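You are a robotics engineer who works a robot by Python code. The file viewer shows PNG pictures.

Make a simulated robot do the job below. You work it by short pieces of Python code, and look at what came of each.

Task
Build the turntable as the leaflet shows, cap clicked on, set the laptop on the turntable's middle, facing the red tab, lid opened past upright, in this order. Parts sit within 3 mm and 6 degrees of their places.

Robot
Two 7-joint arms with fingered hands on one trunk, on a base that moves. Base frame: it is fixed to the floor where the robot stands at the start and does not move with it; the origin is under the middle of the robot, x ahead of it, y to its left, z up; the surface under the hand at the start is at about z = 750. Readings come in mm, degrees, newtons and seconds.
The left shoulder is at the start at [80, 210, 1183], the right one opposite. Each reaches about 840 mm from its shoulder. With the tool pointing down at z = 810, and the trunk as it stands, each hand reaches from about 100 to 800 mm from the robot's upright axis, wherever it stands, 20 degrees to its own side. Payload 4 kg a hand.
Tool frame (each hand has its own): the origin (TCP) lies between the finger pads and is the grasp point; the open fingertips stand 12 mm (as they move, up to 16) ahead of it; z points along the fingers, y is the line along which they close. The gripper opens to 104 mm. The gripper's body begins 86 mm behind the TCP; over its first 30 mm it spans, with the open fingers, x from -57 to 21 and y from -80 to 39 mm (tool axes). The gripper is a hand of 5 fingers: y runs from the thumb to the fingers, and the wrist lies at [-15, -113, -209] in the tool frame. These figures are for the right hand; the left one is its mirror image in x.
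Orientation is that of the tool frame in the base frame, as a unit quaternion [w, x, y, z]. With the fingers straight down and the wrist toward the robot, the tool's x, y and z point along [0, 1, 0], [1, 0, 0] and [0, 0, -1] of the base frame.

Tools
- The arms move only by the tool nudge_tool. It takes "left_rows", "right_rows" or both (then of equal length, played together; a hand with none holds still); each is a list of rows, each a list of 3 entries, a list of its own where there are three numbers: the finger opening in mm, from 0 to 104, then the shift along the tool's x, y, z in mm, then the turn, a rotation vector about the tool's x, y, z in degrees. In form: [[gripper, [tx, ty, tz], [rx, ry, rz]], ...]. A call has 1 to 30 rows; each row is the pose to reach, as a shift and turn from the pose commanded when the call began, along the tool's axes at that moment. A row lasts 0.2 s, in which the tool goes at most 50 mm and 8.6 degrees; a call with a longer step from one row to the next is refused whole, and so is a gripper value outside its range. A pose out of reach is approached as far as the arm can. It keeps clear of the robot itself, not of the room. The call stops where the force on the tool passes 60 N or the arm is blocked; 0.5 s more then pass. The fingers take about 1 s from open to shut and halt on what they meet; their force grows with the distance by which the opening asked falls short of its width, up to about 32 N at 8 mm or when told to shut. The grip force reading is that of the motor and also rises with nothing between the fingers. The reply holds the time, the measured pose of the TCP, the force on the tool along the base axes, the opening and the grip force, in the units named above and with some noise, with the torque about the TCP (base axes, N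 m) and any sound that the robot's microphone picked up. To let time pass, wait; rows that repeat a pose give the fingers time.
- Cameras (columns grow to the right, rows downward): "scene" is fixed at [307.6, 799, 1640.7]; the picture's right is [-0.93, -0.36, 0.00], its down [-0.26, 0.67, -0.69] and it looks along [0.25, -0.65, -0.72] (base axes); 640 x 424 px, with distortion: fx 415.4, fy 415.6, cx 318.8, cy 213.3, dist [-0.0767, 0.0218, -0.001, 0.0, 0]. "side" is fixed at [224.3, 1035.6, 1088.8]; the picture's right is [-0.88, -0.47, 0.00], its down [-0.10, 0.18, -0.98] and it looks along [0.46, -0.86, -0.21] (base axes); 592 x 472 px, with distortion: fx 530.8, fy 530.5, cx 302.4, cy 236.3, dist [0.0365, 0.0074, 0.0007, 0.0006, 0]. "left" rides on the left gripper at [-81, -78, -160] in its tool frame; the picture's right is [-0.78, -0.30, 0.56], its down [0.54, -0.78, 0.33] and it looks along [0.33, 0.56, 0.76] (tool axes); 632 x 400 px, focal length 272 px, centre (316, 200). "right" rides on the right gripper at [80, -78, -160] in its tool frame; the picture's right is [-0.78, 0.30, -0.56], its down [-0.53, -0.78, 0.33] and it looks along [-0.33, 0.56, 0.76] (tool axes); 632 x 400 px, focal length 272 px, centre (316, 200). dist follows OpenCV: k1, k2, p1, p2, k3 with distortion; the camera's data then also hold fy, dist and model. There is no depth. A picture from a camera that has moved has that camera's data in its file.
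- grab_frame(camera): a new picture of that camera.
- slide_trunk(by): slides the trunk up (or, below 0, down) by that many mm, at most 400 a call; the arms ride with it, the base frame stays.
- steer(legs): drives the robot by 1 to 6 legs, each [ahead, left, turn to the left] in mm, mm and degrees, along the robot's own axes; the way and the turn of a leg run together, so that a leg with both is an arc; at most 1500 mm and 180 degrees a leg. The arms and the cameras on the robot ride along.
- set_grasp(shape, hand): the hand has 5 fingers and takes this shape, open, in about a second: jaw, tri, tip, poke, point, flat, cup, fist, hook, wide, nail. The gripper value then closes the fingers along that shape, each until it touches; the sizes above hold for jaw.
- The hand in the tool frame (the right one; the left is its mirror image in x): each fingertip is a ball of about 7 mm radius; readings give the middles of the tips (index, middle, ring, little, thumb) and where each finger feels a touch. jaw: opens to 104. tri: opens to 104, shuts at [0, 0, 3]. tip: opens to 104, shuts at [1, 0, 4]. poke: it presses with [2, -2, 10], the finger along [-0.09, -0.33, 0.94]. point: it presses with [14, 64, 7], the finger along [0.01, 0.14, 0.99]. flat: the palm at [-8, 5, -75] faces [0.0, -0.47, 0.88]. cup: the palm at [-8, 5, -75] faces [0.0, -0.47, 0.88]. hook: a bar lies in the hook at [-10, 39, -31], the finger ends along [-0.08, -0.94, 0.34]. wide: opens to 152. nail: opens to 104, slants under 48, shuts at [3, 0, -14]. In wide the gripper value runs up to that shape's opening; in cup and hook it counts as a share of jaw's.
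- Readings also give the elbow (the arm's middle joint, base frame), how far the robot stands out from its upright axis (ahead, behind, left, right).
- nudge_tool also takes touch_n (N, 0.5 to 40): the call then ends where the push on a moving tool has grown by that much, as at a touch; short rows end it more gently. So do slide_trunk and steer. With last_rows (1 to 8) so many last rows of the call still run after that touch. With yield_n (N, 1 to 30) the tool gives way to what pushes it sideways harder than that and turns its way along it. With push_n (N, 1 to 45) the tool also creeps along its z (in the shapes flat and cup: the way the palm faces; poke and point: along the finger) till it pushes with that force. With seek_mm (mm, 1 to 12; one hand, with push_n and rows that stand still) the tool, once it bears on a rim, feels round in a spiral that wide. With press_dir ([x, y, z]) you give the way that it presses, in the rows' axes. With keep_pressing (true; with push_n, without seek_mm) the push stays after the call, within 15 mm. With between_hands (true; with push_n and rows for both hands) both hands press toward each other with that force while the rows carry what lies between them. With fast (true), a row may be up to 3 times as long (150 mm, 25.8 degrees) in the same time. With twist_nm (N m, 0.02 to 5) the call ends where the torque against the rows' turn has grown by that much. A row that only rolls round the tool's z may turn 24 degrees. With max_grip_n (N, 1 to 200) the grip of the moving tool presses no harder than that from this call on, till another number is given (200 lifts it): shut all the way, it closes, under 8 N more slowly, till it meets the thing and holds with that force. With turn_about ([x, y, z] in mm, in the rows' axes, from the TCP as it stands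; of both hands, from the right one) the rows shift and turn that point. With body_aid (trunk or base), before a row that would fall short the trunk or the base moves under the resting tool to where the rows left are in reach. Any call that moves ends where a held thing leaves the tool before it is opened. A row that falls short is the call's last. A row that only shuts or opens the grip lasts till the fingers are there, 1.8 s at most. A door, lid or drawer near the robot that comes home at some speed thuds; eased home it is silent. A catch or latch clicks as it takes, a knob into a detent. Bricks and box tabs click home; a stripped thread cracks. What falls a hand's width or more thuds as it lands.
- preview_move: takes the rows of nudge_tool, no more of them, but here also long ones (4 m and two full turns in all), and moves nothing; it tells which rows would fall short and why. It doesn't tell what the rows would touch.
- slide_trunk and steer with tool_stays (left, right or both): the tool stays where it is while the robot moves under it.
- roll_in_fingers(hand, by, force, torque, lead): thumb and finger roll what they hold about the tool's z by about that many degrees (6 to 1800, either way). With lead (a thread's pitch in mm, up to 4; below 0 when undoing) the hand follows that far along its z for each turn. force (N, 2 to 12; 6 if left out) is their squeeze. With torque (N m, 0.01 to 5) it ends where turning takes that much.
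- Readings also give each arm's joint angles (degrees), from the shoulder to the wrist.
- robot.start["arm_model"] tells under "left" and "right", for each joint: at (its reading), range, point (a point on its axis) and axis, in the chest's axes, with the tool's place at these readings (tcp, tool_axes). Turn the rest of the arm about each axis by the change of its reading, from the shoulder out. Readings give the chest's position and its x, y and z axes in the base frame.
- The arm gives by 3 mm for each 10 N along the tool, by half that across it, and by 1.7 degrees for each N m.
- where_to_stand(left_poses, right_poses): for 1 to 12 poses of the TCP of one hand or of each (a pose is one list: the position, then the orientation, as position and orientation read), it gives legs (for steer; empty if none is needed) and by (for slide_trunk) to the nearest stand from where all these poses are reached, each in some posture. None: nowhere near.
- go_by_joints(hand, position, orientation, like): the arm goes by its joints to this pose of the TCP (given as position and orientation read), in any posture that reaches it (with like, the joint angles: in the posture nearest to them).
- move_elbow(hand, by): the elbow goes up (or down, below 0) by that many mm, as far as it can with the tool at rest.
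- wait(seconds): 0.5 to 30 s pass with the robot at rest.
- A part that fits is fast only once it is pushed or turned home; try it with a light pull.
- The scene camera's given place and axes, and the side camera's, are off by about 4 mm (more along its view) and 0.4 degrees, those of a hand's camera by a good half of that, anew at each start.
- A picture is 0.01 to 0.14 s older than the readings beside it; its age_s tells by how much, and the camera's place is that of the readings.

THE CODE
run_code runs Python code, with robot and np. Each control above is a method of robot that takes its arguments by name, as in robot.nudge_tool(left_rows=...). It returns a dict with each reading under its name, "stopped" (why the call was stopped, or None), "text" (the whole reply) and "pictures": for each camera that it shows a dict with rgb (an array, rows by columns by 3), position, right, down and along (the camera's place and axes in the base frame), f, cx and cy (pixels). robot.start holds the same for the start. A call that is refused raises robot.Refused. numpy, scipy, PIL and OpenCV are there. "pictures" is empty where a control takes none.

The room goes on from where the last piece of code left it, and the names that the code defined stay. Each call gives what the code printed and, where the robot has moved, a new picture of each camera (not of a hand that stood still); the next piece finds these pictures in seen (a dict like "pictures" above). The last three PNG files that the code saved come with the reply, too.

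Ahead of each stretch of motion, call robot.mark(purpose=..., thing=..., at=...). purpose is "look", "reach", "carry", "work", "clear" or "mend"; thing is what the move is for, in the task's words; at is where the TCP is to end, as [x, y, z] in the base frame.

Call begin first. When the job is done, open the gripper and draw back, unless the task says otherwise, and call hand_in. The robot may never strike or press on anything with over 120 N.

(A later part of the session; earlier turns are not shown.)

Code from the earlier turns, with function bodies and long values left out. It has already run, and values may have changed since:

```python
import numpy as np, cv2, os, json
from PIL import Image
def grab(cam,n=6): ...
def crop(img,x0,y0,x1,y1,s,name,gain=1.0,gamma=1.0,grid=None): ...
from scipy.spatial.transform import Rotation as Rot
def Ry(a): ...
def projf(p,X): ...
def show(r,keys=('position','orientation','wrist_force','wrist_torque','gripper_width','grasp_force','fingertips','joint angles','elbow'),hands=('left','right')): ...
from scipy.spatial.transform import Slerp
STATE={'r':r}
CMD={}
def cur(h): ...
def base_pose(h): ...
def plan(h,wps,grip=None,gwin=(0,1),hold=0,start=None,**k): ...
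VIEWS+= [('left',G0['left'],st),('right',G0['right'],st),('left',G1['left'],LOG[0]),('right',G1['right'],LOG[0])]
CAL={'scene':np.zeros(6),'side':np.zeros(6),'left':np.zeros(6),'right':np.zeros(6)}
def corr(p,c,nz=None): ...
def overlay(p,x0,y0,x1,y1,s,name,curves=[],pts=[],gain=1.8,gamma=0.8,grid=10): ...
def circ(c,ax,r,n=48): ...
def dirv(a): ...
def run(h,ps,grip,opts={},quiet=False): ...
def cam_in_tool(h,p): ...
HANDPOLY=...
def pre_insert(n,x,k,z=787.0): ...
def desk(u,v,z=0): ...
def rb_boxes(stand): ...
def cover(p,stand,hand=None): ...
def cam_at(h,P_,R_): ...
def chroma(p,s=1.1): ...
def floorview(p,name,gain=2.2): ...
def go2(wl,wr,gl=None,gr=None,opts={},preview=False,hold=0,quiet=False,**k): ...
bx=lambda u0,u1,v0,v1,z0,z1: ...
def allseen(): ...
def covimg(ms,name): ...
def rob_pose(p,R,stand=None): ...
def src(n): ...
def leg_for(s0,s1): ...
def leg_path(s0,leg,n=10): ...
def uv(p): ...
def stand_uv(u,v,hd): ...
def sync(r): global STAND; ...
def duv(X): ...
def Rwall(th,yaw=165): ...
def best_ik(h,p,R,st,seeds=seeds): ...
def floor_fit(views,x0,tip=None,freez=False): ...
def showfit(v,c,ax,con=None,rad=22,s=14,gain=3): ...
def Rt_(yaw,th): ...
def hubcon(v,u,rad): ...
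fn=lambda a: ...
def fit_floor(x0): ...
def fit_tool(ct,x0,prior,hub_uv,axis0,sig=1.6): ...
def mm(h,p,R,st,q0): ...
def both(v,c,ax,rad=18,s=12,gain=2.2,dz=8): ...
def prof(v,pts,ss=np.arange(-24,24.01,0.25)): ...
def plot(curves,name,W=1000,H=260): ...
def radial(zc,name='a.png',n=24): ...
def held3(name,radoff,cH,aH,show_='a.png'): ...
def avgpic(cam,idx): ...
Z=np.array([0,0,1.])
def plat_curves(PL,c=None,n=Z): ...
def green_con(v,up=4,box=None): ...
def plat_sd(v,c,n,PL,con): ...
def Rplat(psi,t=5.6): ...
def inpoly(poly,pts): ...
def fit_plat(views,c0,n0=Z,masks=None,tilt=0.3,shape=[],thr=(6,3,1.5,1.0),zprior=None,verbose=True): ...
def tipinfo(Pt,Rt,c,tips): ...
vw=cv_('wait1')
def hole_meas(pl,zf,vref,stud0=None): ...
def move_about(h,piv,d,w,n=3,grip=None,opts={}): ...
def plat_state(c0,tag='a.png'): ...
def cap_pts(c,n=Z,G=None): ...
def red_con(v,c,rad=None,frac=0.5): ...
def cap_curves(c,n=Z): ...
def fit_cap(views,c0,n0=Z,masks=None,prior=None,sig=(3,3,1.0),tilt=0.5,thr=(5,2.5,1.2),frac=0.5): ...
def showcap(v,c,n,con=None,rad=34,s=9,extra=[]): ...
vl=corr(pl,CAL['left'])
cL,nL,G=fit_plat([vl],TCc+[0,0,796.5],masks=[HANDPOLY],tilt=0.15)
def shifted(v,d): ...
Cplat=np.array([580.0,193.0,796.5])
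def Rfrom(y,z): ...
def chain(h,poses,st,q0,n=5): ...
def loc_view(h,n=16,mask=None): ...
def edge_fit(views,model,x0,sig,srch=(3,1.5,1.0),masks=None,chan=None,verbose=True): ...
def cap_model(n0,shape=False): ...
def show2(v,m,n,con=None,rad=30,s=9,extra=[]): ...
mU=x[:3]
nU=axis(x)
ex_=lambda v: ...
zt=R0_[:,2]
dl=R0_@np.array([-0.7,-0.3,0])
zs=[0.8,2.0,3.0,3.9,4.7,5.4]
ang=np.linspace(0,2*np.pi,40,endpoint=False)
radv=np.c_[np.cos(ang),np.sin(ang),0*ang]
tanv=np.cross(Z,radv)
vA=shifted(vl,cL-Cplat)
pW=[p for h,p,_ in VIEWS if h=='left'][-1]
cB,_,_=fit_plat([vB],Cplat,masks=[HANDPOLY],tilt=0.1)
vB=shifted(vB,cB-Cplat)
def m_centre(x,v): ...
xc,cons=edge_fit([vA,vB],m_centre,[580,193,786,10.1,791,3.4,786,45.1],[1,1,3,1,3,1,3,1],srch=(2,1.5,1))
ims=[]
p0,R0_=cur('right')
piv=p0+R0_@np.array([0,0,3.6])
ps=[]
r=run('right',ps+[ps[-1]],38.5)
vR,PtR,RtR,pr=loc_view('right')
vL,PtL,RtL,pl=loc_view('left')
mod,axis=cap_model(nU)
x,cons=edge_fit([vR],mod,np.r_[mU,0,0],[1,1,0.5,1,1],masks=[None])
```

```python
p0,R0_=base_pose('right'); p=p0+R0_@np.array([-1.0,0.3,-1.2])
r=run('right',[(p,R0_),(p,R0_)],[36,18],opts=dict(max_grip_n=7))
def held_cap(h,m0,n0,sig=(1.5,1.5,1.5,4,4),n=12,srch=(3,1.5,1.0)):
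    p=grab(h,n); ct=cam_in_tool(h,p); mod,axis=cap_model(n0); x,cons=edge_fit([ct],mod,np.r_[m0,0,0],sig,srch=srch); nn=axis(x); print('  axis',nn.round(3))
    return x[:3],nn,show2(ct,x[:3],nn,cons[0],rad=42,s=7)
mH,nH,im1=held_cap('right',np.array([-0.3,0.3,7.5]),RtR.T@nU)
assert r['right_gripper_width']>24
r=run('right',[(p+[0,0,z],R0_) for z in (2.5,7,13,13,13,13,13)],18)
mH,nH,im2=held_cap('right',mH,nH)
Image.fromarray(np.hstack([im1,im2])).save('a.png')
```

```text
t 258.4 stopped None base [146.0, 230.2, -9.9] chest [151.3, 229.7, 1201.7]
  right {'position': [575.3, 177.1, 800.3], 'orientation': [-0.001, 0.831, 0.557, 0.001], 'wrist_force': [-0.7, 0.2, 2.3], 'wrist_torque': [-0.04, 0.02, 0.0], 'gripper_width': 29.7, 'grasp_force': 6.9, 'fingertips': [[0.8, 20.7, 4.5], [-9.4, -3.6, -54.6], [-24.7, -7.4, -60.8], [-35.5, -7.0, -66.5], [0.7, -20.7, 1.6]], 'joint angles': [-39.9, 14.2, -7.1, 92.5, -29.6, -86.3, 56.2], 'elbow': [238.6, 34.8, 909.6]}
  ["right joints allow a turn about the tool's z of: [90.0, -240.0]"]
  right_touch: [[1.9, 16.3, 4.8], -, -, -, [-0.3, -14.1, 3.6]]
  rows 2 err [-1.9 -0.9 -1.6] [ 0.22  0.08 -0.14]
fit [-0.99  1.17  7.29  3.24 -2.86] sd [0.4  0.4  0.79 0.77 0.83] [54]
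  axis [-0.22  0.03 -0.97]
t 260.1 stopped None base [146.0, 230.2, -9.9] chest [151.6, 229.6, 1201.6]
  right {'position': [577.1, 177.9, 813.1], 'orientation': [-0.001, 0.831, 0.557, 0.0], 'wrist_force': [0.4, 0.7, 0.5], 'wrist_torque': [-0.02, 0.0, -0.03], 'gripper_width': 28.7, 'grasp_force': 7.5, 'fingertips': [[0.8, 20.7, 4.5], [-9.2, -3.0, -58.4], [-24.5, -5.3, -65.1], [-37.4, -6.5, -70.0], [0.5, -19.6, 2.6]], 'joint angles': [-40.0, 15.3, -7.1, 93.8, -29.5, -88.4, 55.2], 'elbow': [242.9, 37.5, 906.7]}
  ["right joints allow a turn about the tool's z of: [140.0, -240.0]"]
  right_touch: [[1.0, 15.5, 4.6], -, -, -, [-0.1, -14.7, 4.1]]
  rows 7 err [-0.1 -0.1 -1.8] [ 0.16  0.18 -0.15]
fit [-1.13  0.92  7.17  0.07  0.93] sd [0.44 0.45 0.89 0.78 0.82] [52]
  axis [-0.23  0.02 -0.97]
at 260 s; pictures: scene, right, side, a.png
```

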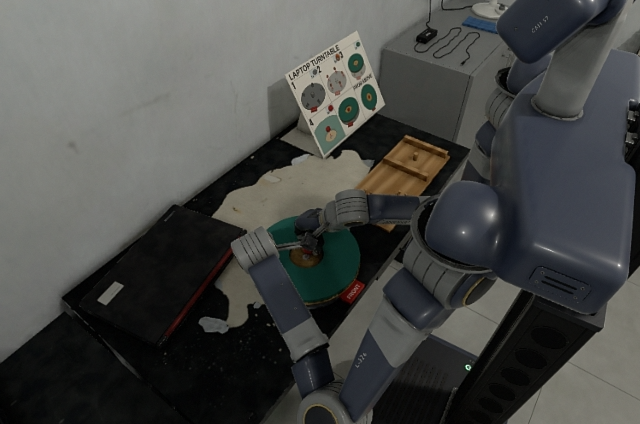

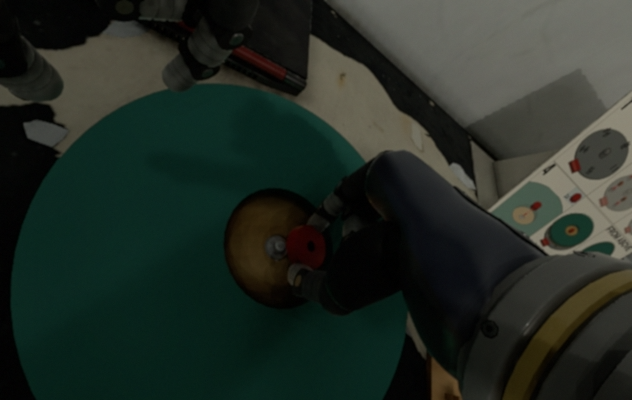

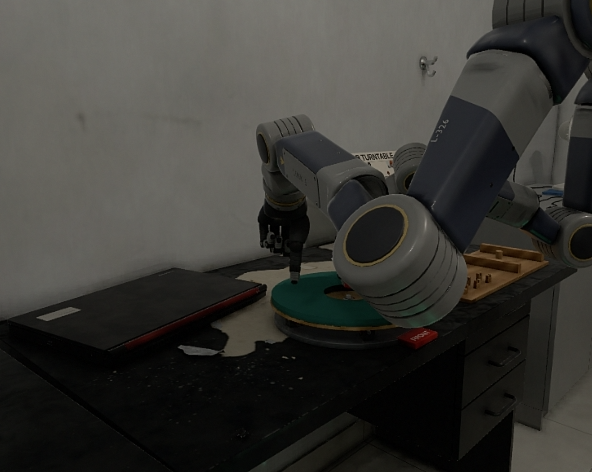

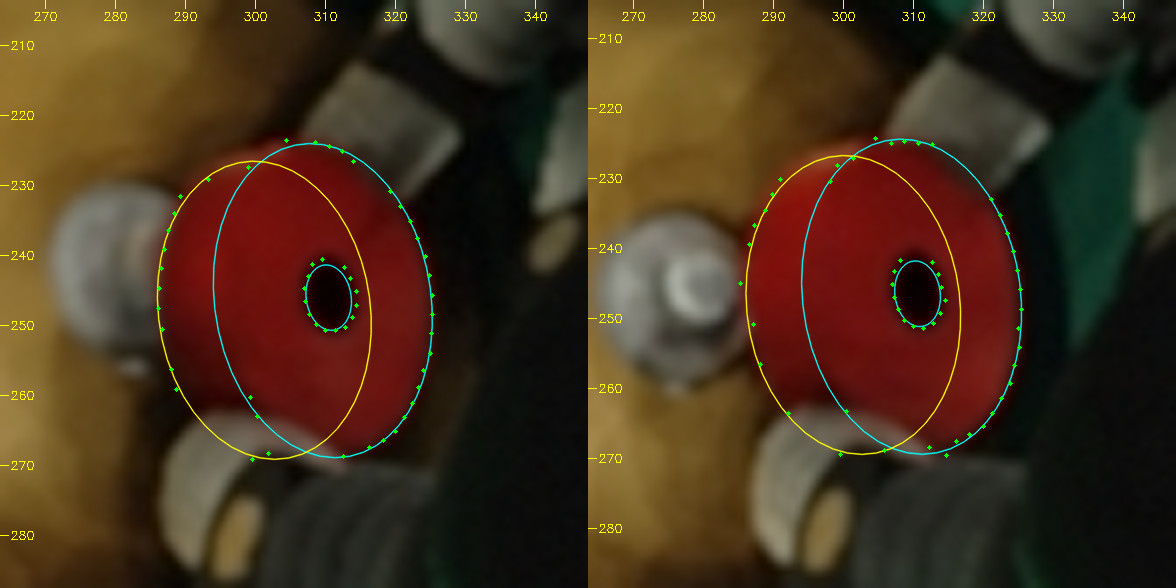

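```python
f=dirv(-10); l=dirv(80); Hm=np.array([580,193,872.])
RR=Rfrom(-Z,l*np.cos(0.05)-f*np.sin(0.05)); nB=RR@nH; RL=Rfrom(f,nB); print(nB)
PR=Hm-RR@mH; PLf=Hm-RL@np.array([0,0,4.0])-RL[:,2]*45
CMD['right']=cur('right'); CMD['left']=cur('left')
p0,R0_=cur('right'); slR=Slerp([0,1],Rot.from_matrix([R0_,RR])); pL0,RL0=cur('left'); slL=Slerp([0,1],Rot.from_matrix([RL0,RL]))
wr=[(p0+(PR-p0)*[0.3,0.3,0.6],slR(0.3).as_matrix()),(PR,RR)]; wl=[(pL0+(PLf-pL0)*[0.3,0.2,0]+[0,0,16],slL(0.4).as_matrix()),(PLf,RL)]
go2(wl,wr,gl=48,preview=True,dang=8.2)
```

```text
[-0.34 -0.94 -0.02]
16 every row is in reach
left fingertips at the last pose, as now bent (base frame): [[620.0, 226.0, 872.0], [610.0, 285.0, 866.0], [610.0, 293.0, 849.0], [611.0, 300.0, 838.0], [572.0, 245.0, 873.0]]
right fingertips at the last pose, as now bent (base frame): [[580.0, 188.0, 853.0], [563.0, 128.0, 876.0], [547.0, 123.0, 878.0], [534.0, 120.0, 879.0], [579.0, 187.0, 893.0]]
at 260 s; pictures: scene, side
```

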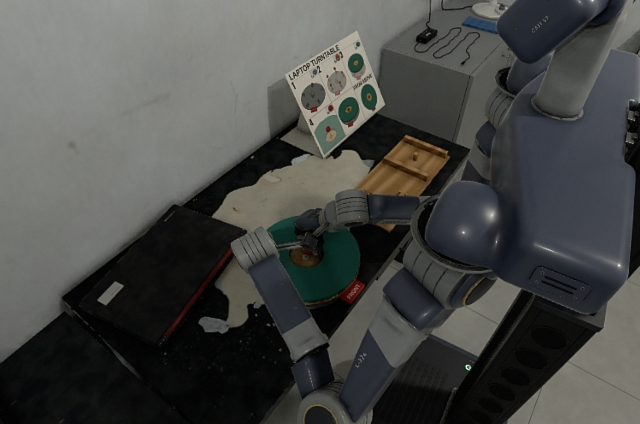

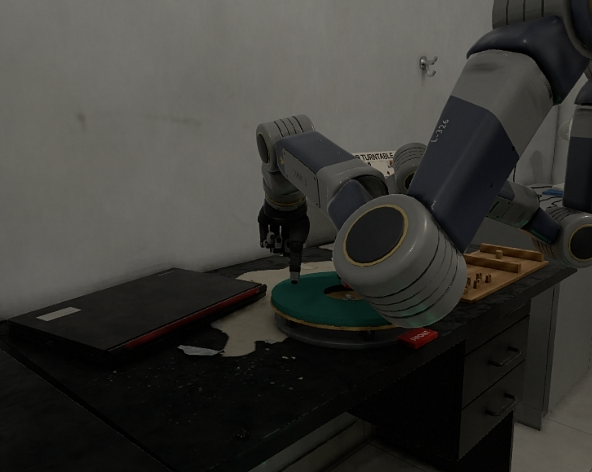

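```python
rl,_,_=plan('left',wl+[(PLf+RL[:,2]*45,RL)],48,n=20); rr,_,_=plan('right',wr+[(PR+[0,0,0.01],RR)],None,n=20)
t=robot.preview_move(left_rows=rl,right_rows=rr)['text']; print(t.split('\n')[0]); assert 'every row' in t
robot.mark(purpose='mend',thing='cap',at=[float(v) for v in PR])
r=go2(wl,wr,gl=48,dang=8.2,hold=1)
mH,nH,im1=held_cap('right',mH,nH)
PRr,RRr=cur('right'); PLr,RLr=cur('left'); pri=RLr.T@(PRr+RRr@(mH-[0,0,1.5])-PLr); print('by readings',pri)
mL,nL,im2=held_cap('left',pri,RLr.T@RRr@nH,sig=(3,3,3,3,3),srch=(6,3,1.5,1))
Image.fromarray(np.hstack([im1,im2])).save('a.png')
```

```text
every row is in reach
t 263.8 stopped None base [146.0, 230.2, -9.9] chest [150.7, 229.1, 1202.0]
  left {'position': [596.1, 238.1, 874.6], 'orientation': [0.4, 0.584, 0.41, -0.575], 'wrist_force': [0.9, 0.3, 0.7], 'wrist_torque': [0.03, 0.0, -0.05], 'gripper_width': 47.1, 'grasp_force': 0.1, 'fingertips': [[0.5, 32.1, 3.0], [7.6, -3.2, -46.7], [24.8, -7.3, -54.8], [36.1, -7.9, -62.4], [0.3, -30.2, 2.4]], 'joint angles': [76.2, 8.8, -65.9, 74.8, 100.3, -75.5, -12.2], 'elbow': [260.3, 462.0, 903.5]}
  right {'position': [579.7, 183.6, 873.5], 'orientation': [0.706, -0.705, 0.042, -0.045], 'wrist_force': [-0.4, -0.6, -0.1], 'wrist_torque': [0.02, -0.02, 0.02], 'gripper_width': 27.9, 'grasp_force': 6.5, 'fingertips': [[0.8, 20.7, 4.5], [-9.1, -2.6, -59.4], [-25.0, -4.2, -65.4], [-36.3, -5.3, -71.0], [0.8, -20.3, 2.9]], 'joint angles': [-33.8, 17.6, 36.9, 86.9, 43.6, -101.7, 94.6], 'elbow': [256.8, 50.7, 909.0]}
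  ["left joints allow a turn about the tool's z of: [70.0, -150.0]", "right joints allow a turn about the tool's z of: [100.0, -180.0]"]
  right_touch: [[0.7, 16.2, 3.3], -, -, -, [0.5, -14.4, 3.9]]
   left rows 17 err [-0.8 -0.9  1.7] [0.03 0.05 0.04]
   right rows 17 err [-0.5 -2.1  0.6] [ 0.07 -0.25  0.08]
fit [-1.06  1.14  9.12 -5.3  -1.48] sd [0.38 0.44 0.82 0.48 0.78] [55]
  axis [-0.3   0.07 -0.95]
by readings [ 1.31  0.59 49.66]
fit [-0.67  3.98 51.39 -0.86 -1.63] sd [0.55 0.5  1.31 2.45 2.33] [28]
  axis [ 0.08 -0.06  0.99]
at 264 s; pictures: scene, right, left, side, a.png
```

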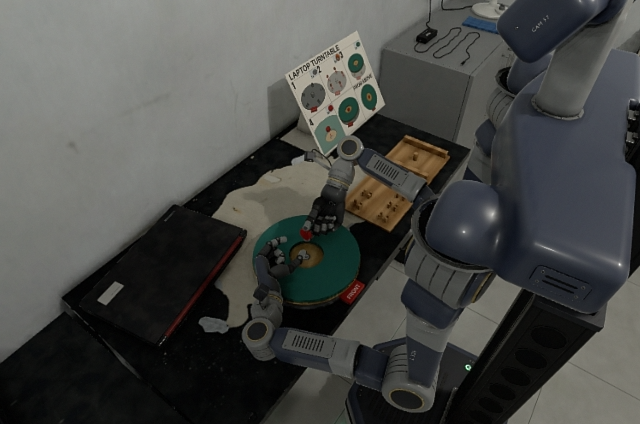

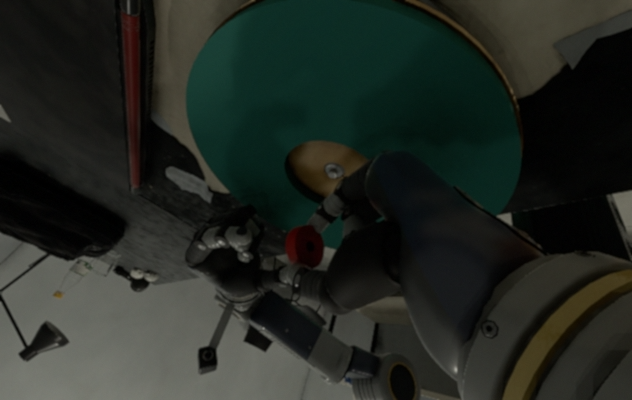

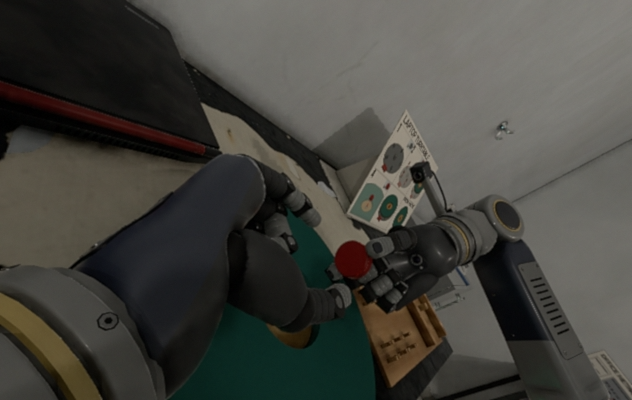

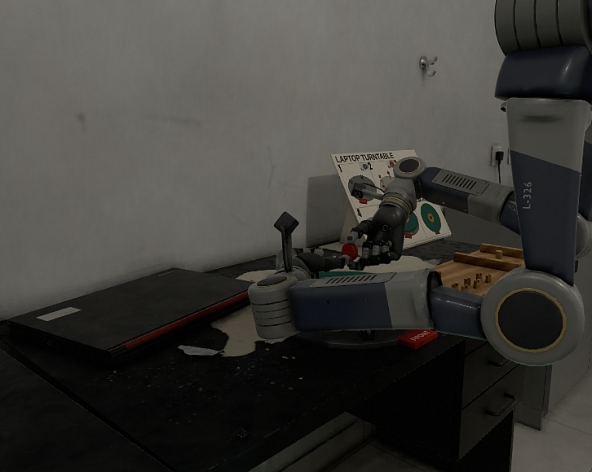

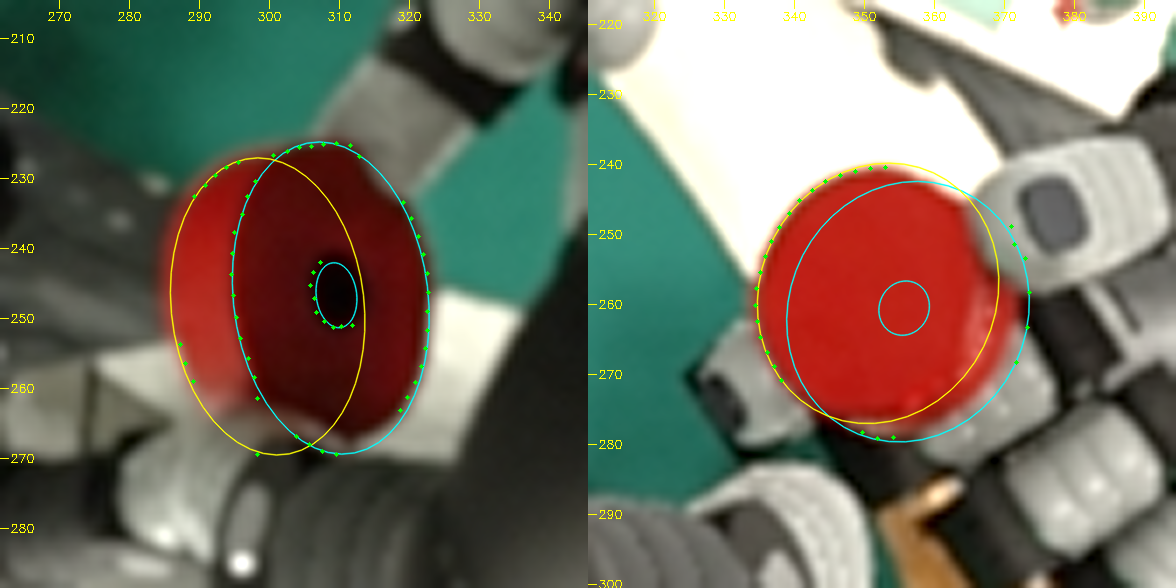

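```python
pr=grab('right',16); ctR=cam_in_tool('right',pr); pl=grab('left',16); ctL=cam_in_tool('left',pl)
def ball(v,X,r=7,col=(255,0,255)): return (circ(X,(X-v['position'])/np.linalg.norm(X-v['position']),r),col)
def cross_views(mH,nH,mL,nL,name='a.png'):
    pr=grab('right',16); ctR=cam_in_tool('right',pr); pl=grab('left',16); ctL=cam_in_tool('left',pl)
    PRr,RRr=cur('right'); PLr,RLr=cur('left'); r=STATE['r']
    tl=np.array(r['left_fingertips'])[[0,4]]; tr=np.array(r['right_fingertips'])[[0,4]]
    L2R=lambda X:RRr.T@(PLr+RLr@X-PRr); R2L=lambda X:RLr.T@(PRr+RRr@X-PLr)
    a=show2(ctR,mH,nH,rad=85,s=4,extra=[ball(ctR,L2R(t)) for t in tl]+[ball(ctR,t,col=(0,255,0)) for t in tr])
    b=show2(ctL,mL,nL,rad=85,s=4,extra=[ball(ctL,R2L(t)) for t in tr]+[ball(ctL,t,col=(0,255,0)) for t in tl])
    Image.fromarray(np.hstack([a,b])).save(name)
cross_views(mH,nH,mL,nL)
vc=corr(grab('scene',16),CAL['scene']); vs=corr(grab('side',16),CAL['side'])
C=PRr+RRr@(mH-[0,0,1.5]); nB=RRr@nH
tl=[PLr+RLr@t for t in np.array(STATE['r']['left_fingertips'])[[0,4]]]
Image.fromarray(np.hstack([show2(v,C,nB,rad=28,s=11,extra=[ball(v,t) for t in tl]) for v in (vc,vs)])).save('b.png')
```

```text
at 264 s; pictures: a.png, b.png
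```

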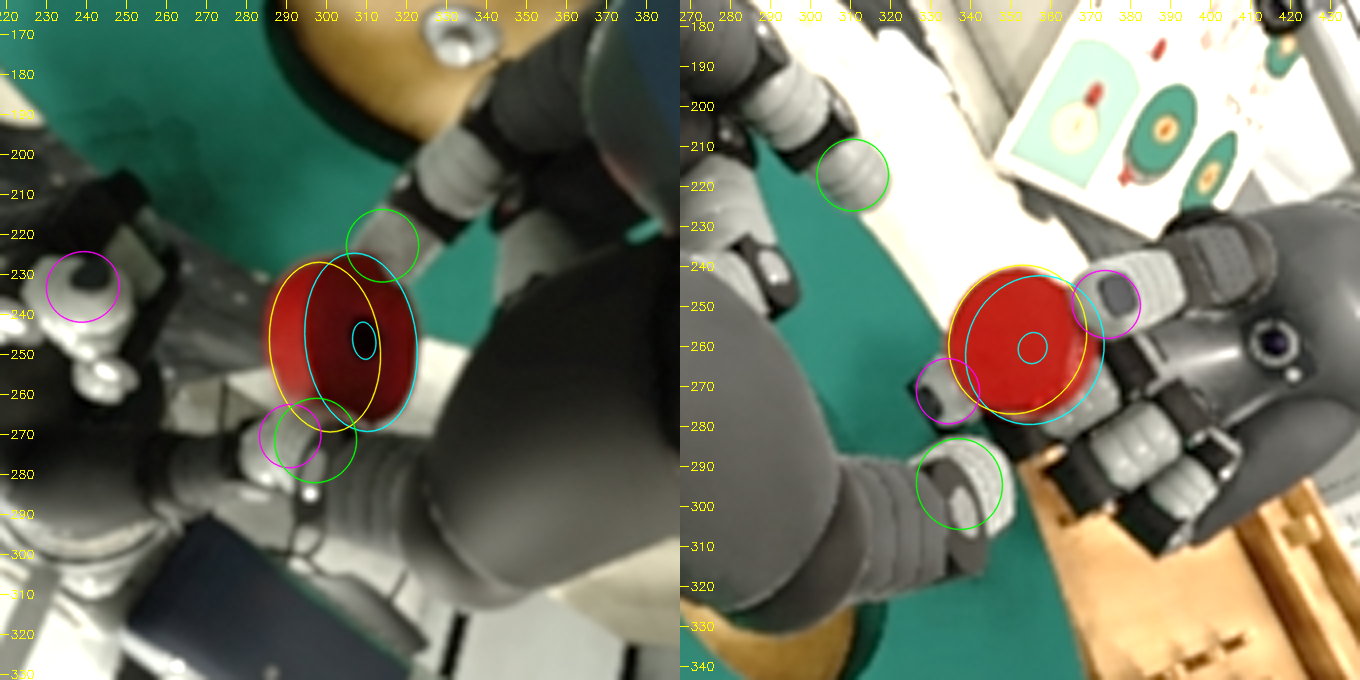

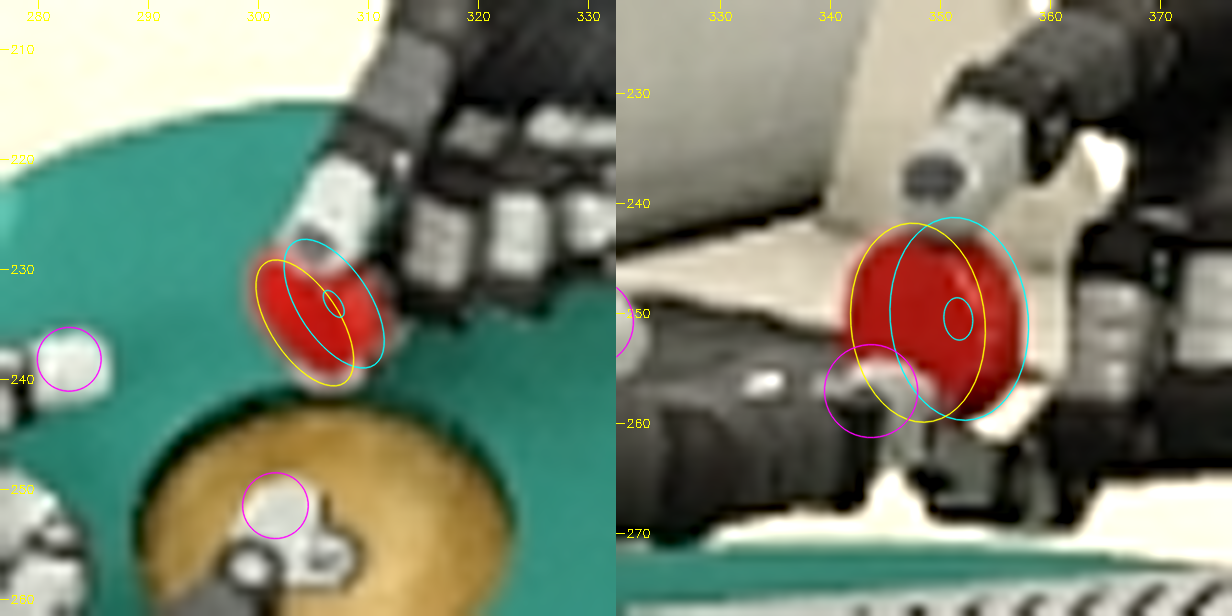

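```python
p0,R0_=base_pose('left'); m=np.array([-0.7,2.6,50.3]); dR=Rot.from_rotvec(np.cross([0,0,1],nL)*0.9).as_matrix()
Rn=R0_@dR; Pn=p0+R0_@m-Rn@np.array([0,0,3.3]); sl=Slerp([0,1],Rot.from_matrix([R0_,Rn]))
robot.mark(purpose='mend',thing='cap',at=[float(v) for v in Pn])
r=run('left',[(p0+(Pn-p0)*f_,sl(min(1,f_*1.5)).as_matrix()) for f_ in (0.4,0.8,1.0)],[47,44,42])
print(r['right_gripper_width'],r.get('right_touch'))
mH,nH,im1=held_cap('right',mH,nH)
PRr,RRr=cur('right'); PLr,RLr=cur('left'); pri=RLr.T@(PRr+RRr@(mH-[0,0,1.5])-PLr); print('by readings',pri)
mL,nL,im2=held_cap('left',np.array([0,0.8,4.3]),RLr.T@RRr@nH,sig=(3,3,3,3,3),srch=(5,3,1.5,1))
Image.fromarray(np.hstack([im1,im2])).save('b.png'); cross_views(mH,nH,mL,nL)
vc=corr(grab('scene',16),CAL['scene']); crop(vc['rgb'],285,210,330,255,16,'c.png',gain=2.4,gamma=0.8,grid=10);
```

```text
t 265.6 stopped None base [146.0, 230.2, -9.9] chest [150.7, 228.9, 1202.0]
  left {'position': [583.3, 193.4, 872.8], 'orientation': [0.371, 0.614, 0.409, -0.564], 'wrist_force': [-0.5, 0.2, 0.4], 'wrist_torque': [0.01, -0.01, 0.01], 'gripper_width': 42.4, 'grasp_force': 0.2, 'fingertips': [[0.2, 28.1, 3.6], [7.6, -3.2, -46.7], [24.8, -7.3, -54.8], [36.9, -7.6, -62.6], [0.6, -28.8, 3.1]], 'joint angles': [72.6, 6.4, -67.9, 78.9, 94.5, -71.3, -10.6], 'elbow': [256.3, 455.9, 903.5]}
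  ["left joints allow a turn about the tool's z of: [80.0, -160.0]"]
  right_touch: [[1.1, 15.9, 4.1], -, -, -, [-1.1, -15.4, 3.7]]
  rows 3 err [ 0.  -0.5 -0.2] [ 0.06 -0.04  0.12]
27.9 [[1.1, 15.9, 4.1], None, None, None, [-1.1, -15.4, 3.7]]
fit [-1.49  0.67  7.93  1.45 -2.45] sd [0.4  0.46 0.85 0.54 0.74] [60]
  axis [-0.27  0.1  -0.96]
by readings [-0.53 -2.75  4.76]
fit [ 1.13  4.37 10.67  2.42  3.36] sd [0.52 0.46 1.02 1.49 1.35] [37]
  axis [-0.04 -0.03  1.  ]
at 266 s; pictures: scene, right, left, side, b.png, a.png, c.png
```

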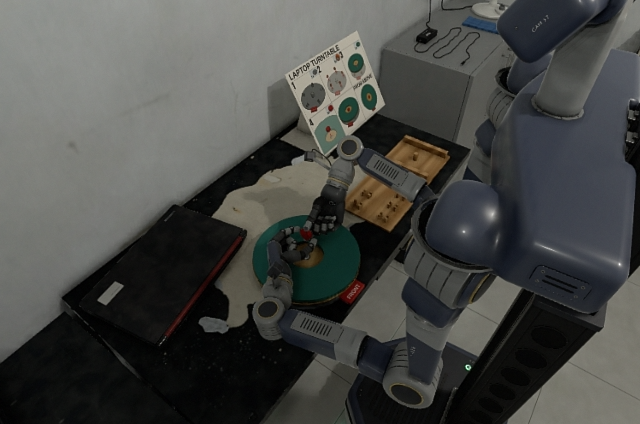

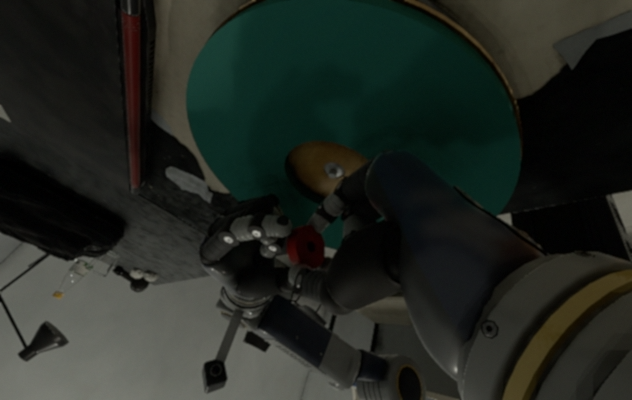

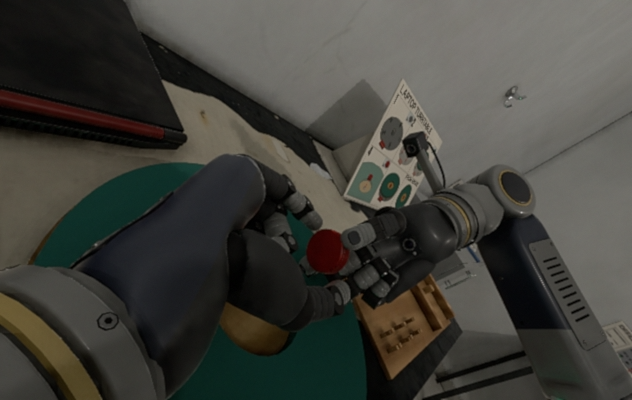

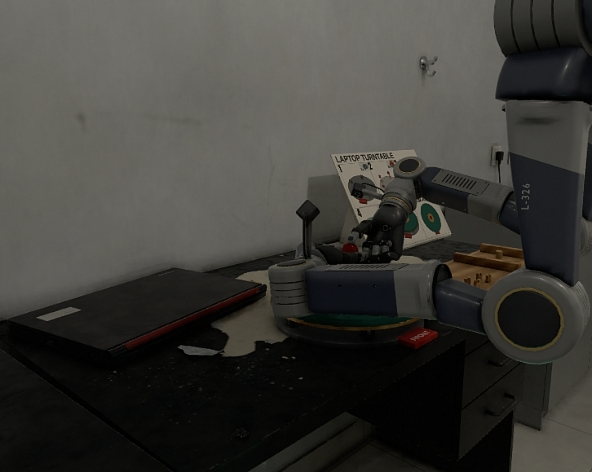

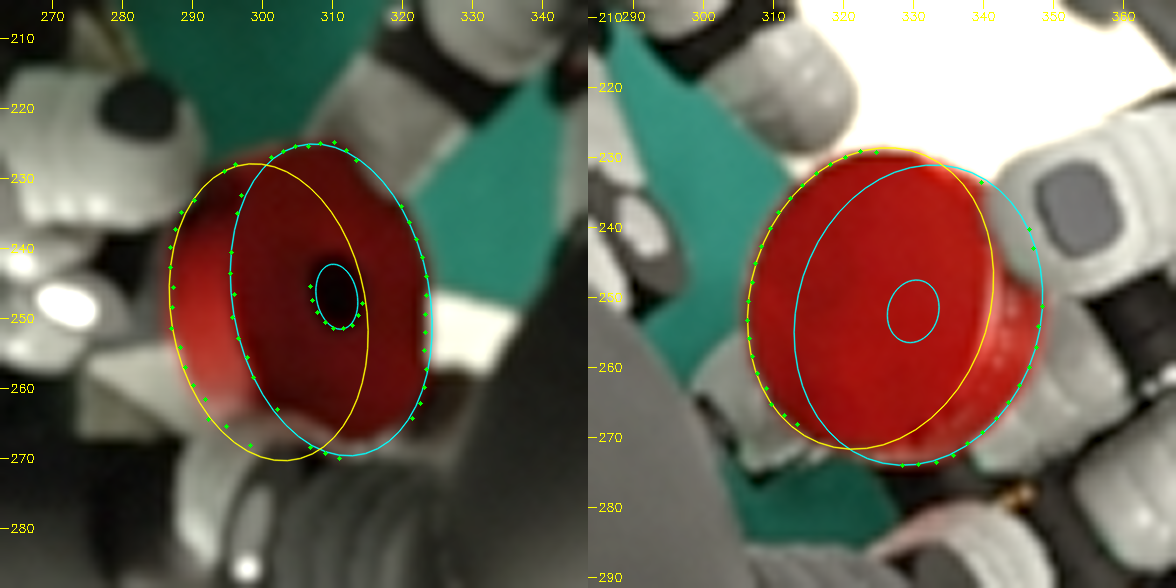

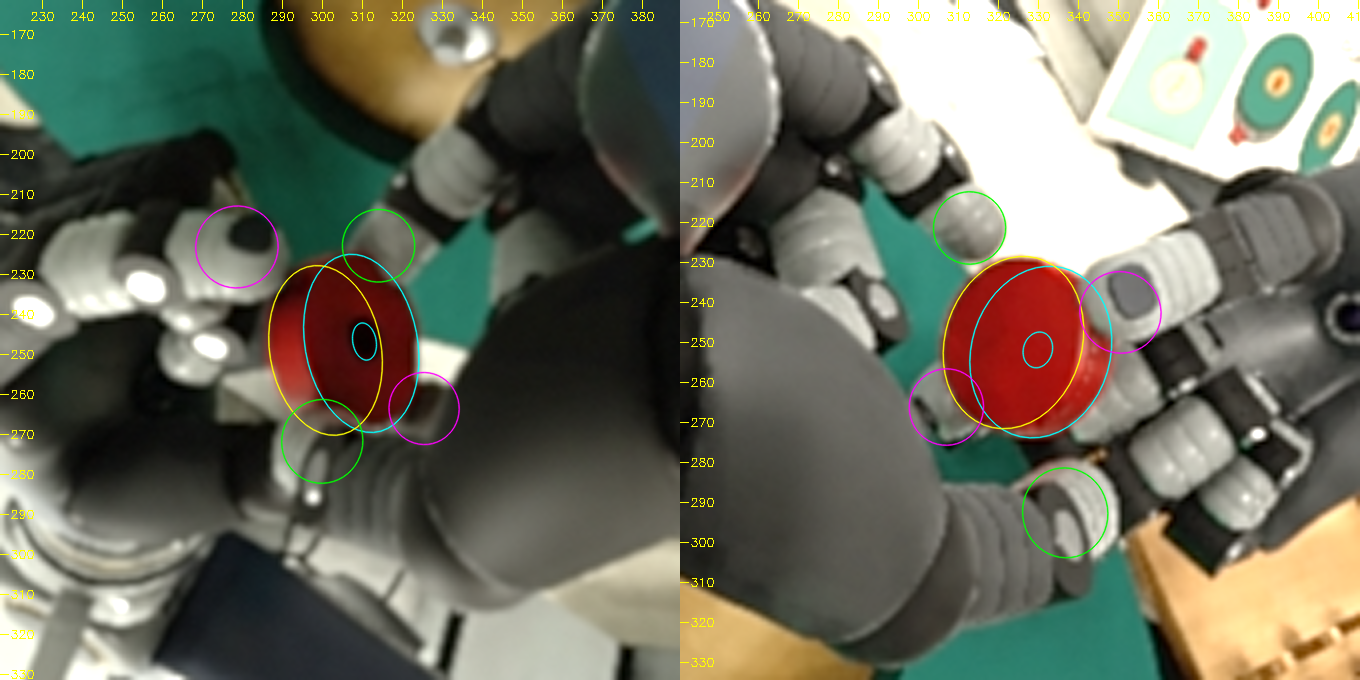

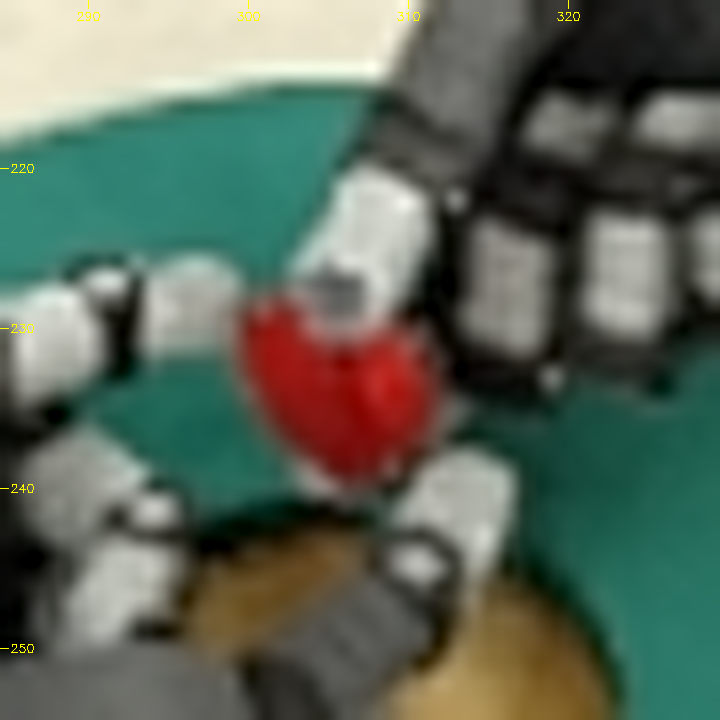

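```python
p0,R0_=base_pose('left'); p=p0+R0_@np.array([-1.4,0.3,1.6])
r=run('left',[(p,R0_),(p,R0_)],[38,18],opts=dict(max_grip_n=7)); print(r['right_gripper_width'],r['right_wrist_force'])
mL,nL,im2=held_cap('left',np.array([0,0.8,4.3]),nL,sig=(2,2,1.5,3,3),srch=(4,2,1))
mH,nH,im1=held_cap('right',mH,nH)
PRr,RRr=cur('right'); PLr,RLr=cur('left'); pri=RLr.T@(PRr+RRr@(mH-[0,0,1.5])-PLr); print('by readings',pri)
Image.fromarray(np.hstack([im1,im2])).save('b.png'); cross_views(mH,nH,mL,nL)
vc=corr(grab('scene',16),CAL['scene']); crop(vc['rgb'],285,210,330,255,16,'c.png',gain=2.4,gamma=0.8,grid=10);
```

```text
t 266.8 stopped None base [146.0, 230.2, -9.9] chest [150.6, 228.8, 1202.0]
  left {'position': [581.3, 191.2, 874.8], 'orientation': [0.371, 0.614, 0.409, -0.564], 'wrist_force': [1.2, 0.0, -0.9], 'wrist_torque': [0.02, 0.0, 0.02], 'gripper_width': 28.0, 'grasp_force': 7.0, 'fingertips': [[0.2, 21.2, 4.5], [9.0, -3.7, -52.1], [25.1, -7.1, -60.1], [36.0, -7.9, -65.1], [0.4, -20.5, 1.5]], 'joint angles': [72.5, 6.3, -67.9, 79.2, 94.3, -71.1, -10.3], 'elbow': [256.3, 455.9, 903.5]}
  ["left joints allow a turn about the tool's z of: [80.0, -160.0]"]
  left_touch: [[0.7, 16.3, 3.4], -, -, -, [-0.6, -15.3, 1.8]]
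  right_touch: [[1.2, 16.4, 3.2], -, -, -, [0.3, -15.1, 4.7]]
  rows 2 err [-1.6 -1.   0.6] [ 0.06 -0.04  0.12]
26.3 [-1.7, 0.3, 0.5]
fit [0.49 2.4  5.29 2.49 2.06] sd [0.65 0.49 1.16 1.61 1.28] [28]
  axis [-0.09 -0.05  0.99]
fit [-1.72  1.06  9.11  1.33  0.56] sd [0.4  0.43 0.82 0.58 0.76] [50]
  axis [-0.25  0.09 -0.96]
by readings [ 2.09 -2.46  0.95]
at 267 s; pictures: scene, left, side, b.png, a.png, c.png
```

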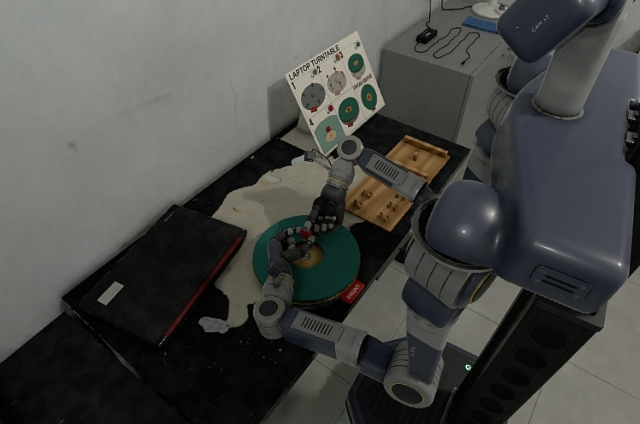

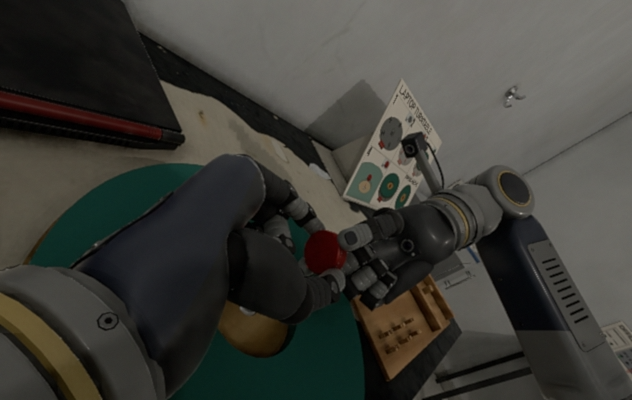

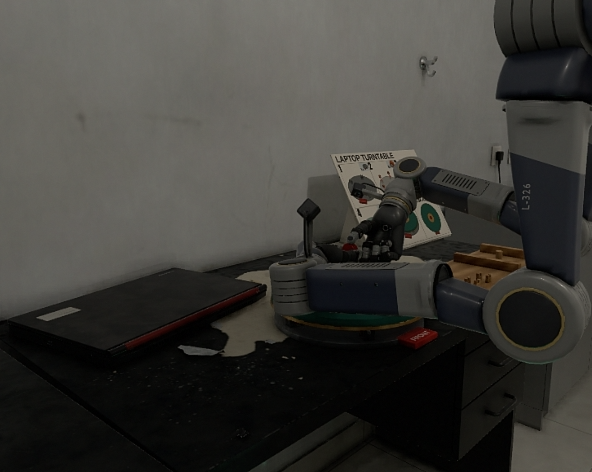

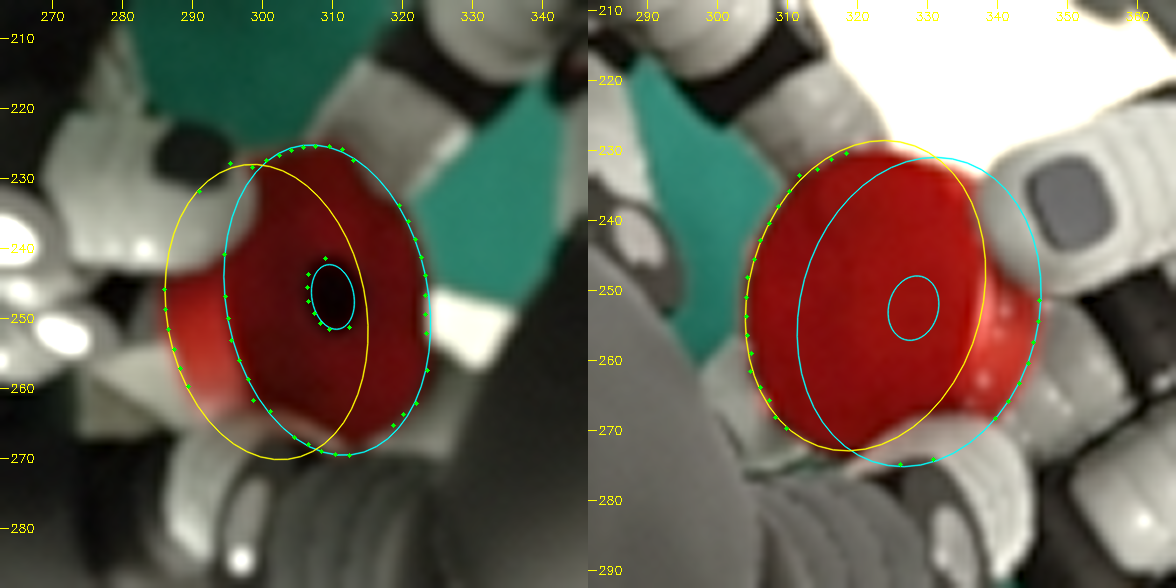

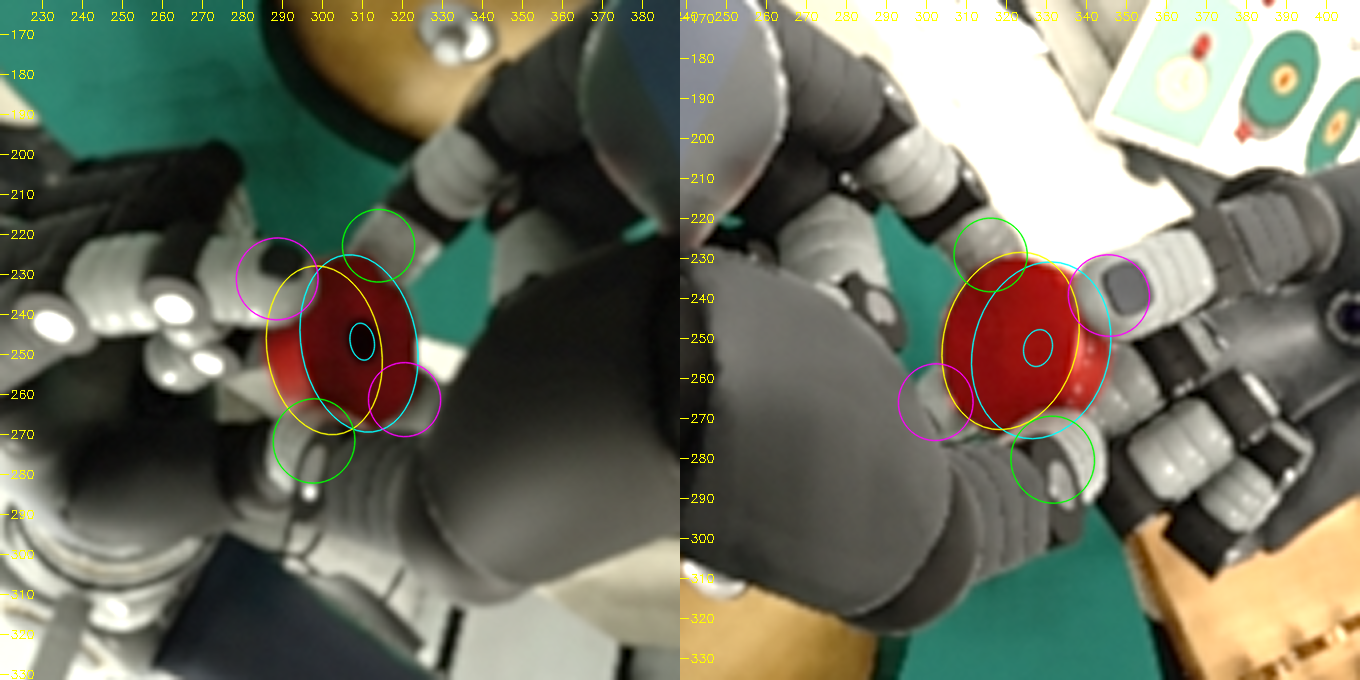

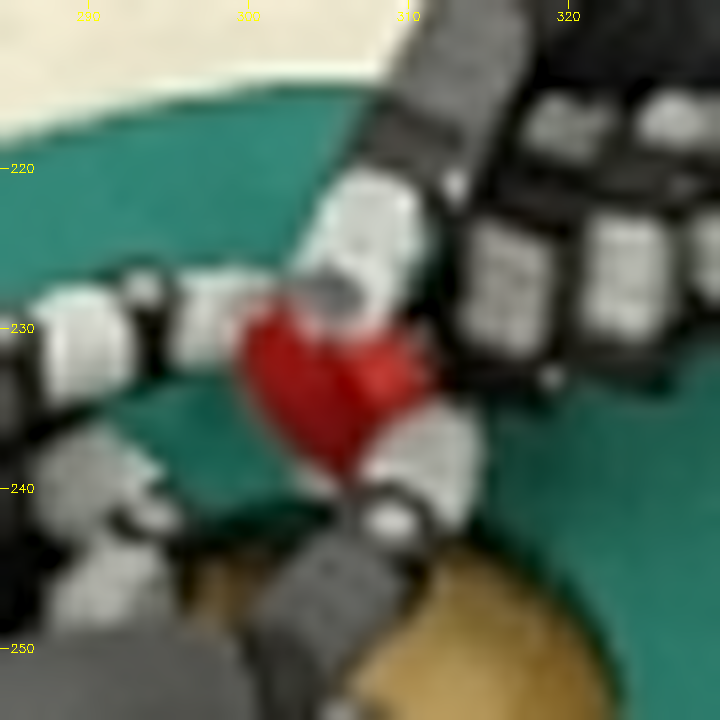

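```python
p0,R0_=base_pose('right'); zt=R0_[:,2]
robot.mark(purpose='clear',thing='cap',at=[float(v) for v in p0-zt*105])
r=run('right',[(p0,R0_),(p0,R0_),(p0-zt*3,R0_),(p0-zt*15,R0_),(p0-zt*45,R0_),(p0-zt*85,R0_),(p0-zt*105,R0_)],[36,44,46,46,46,46,46])
show(r,hands=('left',),keys=('gripper_width','grasp_force','fingertips'))
mL,nL,im2=held_cap('left',mL,nL,sig=(2,2,1.5,3,3),srch=(3,2,1))
pr=grab('right',16); vr=corr(pr,CAL['right']); PLr,RLr=cur('left')
Image.fromarray(np.hstack([im2,show2(vr,PLr+RLr@np.array([0,0,2.5]),RLr@nL,rad=42,s=7)])).save('a.png')
```

```text
t 269.5 stopped None base [146.0, 230.2, -9.9] chest [152.4, 229.2, 1200.4]
  right {'position': [566.5, 81.5, 876.0], 'orientation': [0.706, -0.705, 0.04, -0.044], 'wrist_force': [-0.3, 0.4, -0.1], 'wrist_torque': [-0.02, 0.0, -0.01], 'gripper_width': 45.2, 'grasp_force': 0.0, 'fingertips': [[-0.1, 29.6, 3.9], [-9.0, -4.7, -47.5], [-24.6, -6.9, -56.3], [-37.7, -8.3, -62.3], [-0.1, -30.5, 3.2]], 'joint angles': [-15.3, 19.7, 35.9, 85.0, 42.5, -115.5, 84.0], 'elbow': [273.0, 27.2, 912.4]}
  ["right joints allow a turn about the tool's z of: [0.0, -160.0]"]
  left_touch: [[-1.4, 15.7, 3.5], -, -, -, [0.3, -15.1, 2.2]]
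  rows 7 err [-0.7 -0.1  3.1] [ 0.06 -0.33  0.32]
t 269.5 stopped None base [146.0, 230.2, -9.9] chest [152.4, 229.2, 1200.4]
  left {'gripper_width': 27.8, 'grasp_force': 6.7, 'fingertips': [[-0.7, 19.3, 4.8], [8.9, -1.8, -59.0], [25.2, -3.9, -64.8], [37.4, -5.9, -69.4], [0.3, -20.9, 2.6]]}
  ["right joints allow a turn about the tool's z of: [0.0, -160.0]"]
  left_touch: [[-1.4, 15.7, 3.5], -, -, -, [0.3, -15.1, 2.2]]
fit [ 2.    2.79  7.59  1.18 -1.58] sd [0.42 0.42 0.87 1.2  1.2 ] [41]
  axis [-0.1  -0.02  0.99]
at 270 s; pictures: scene, right, side, a.png
```

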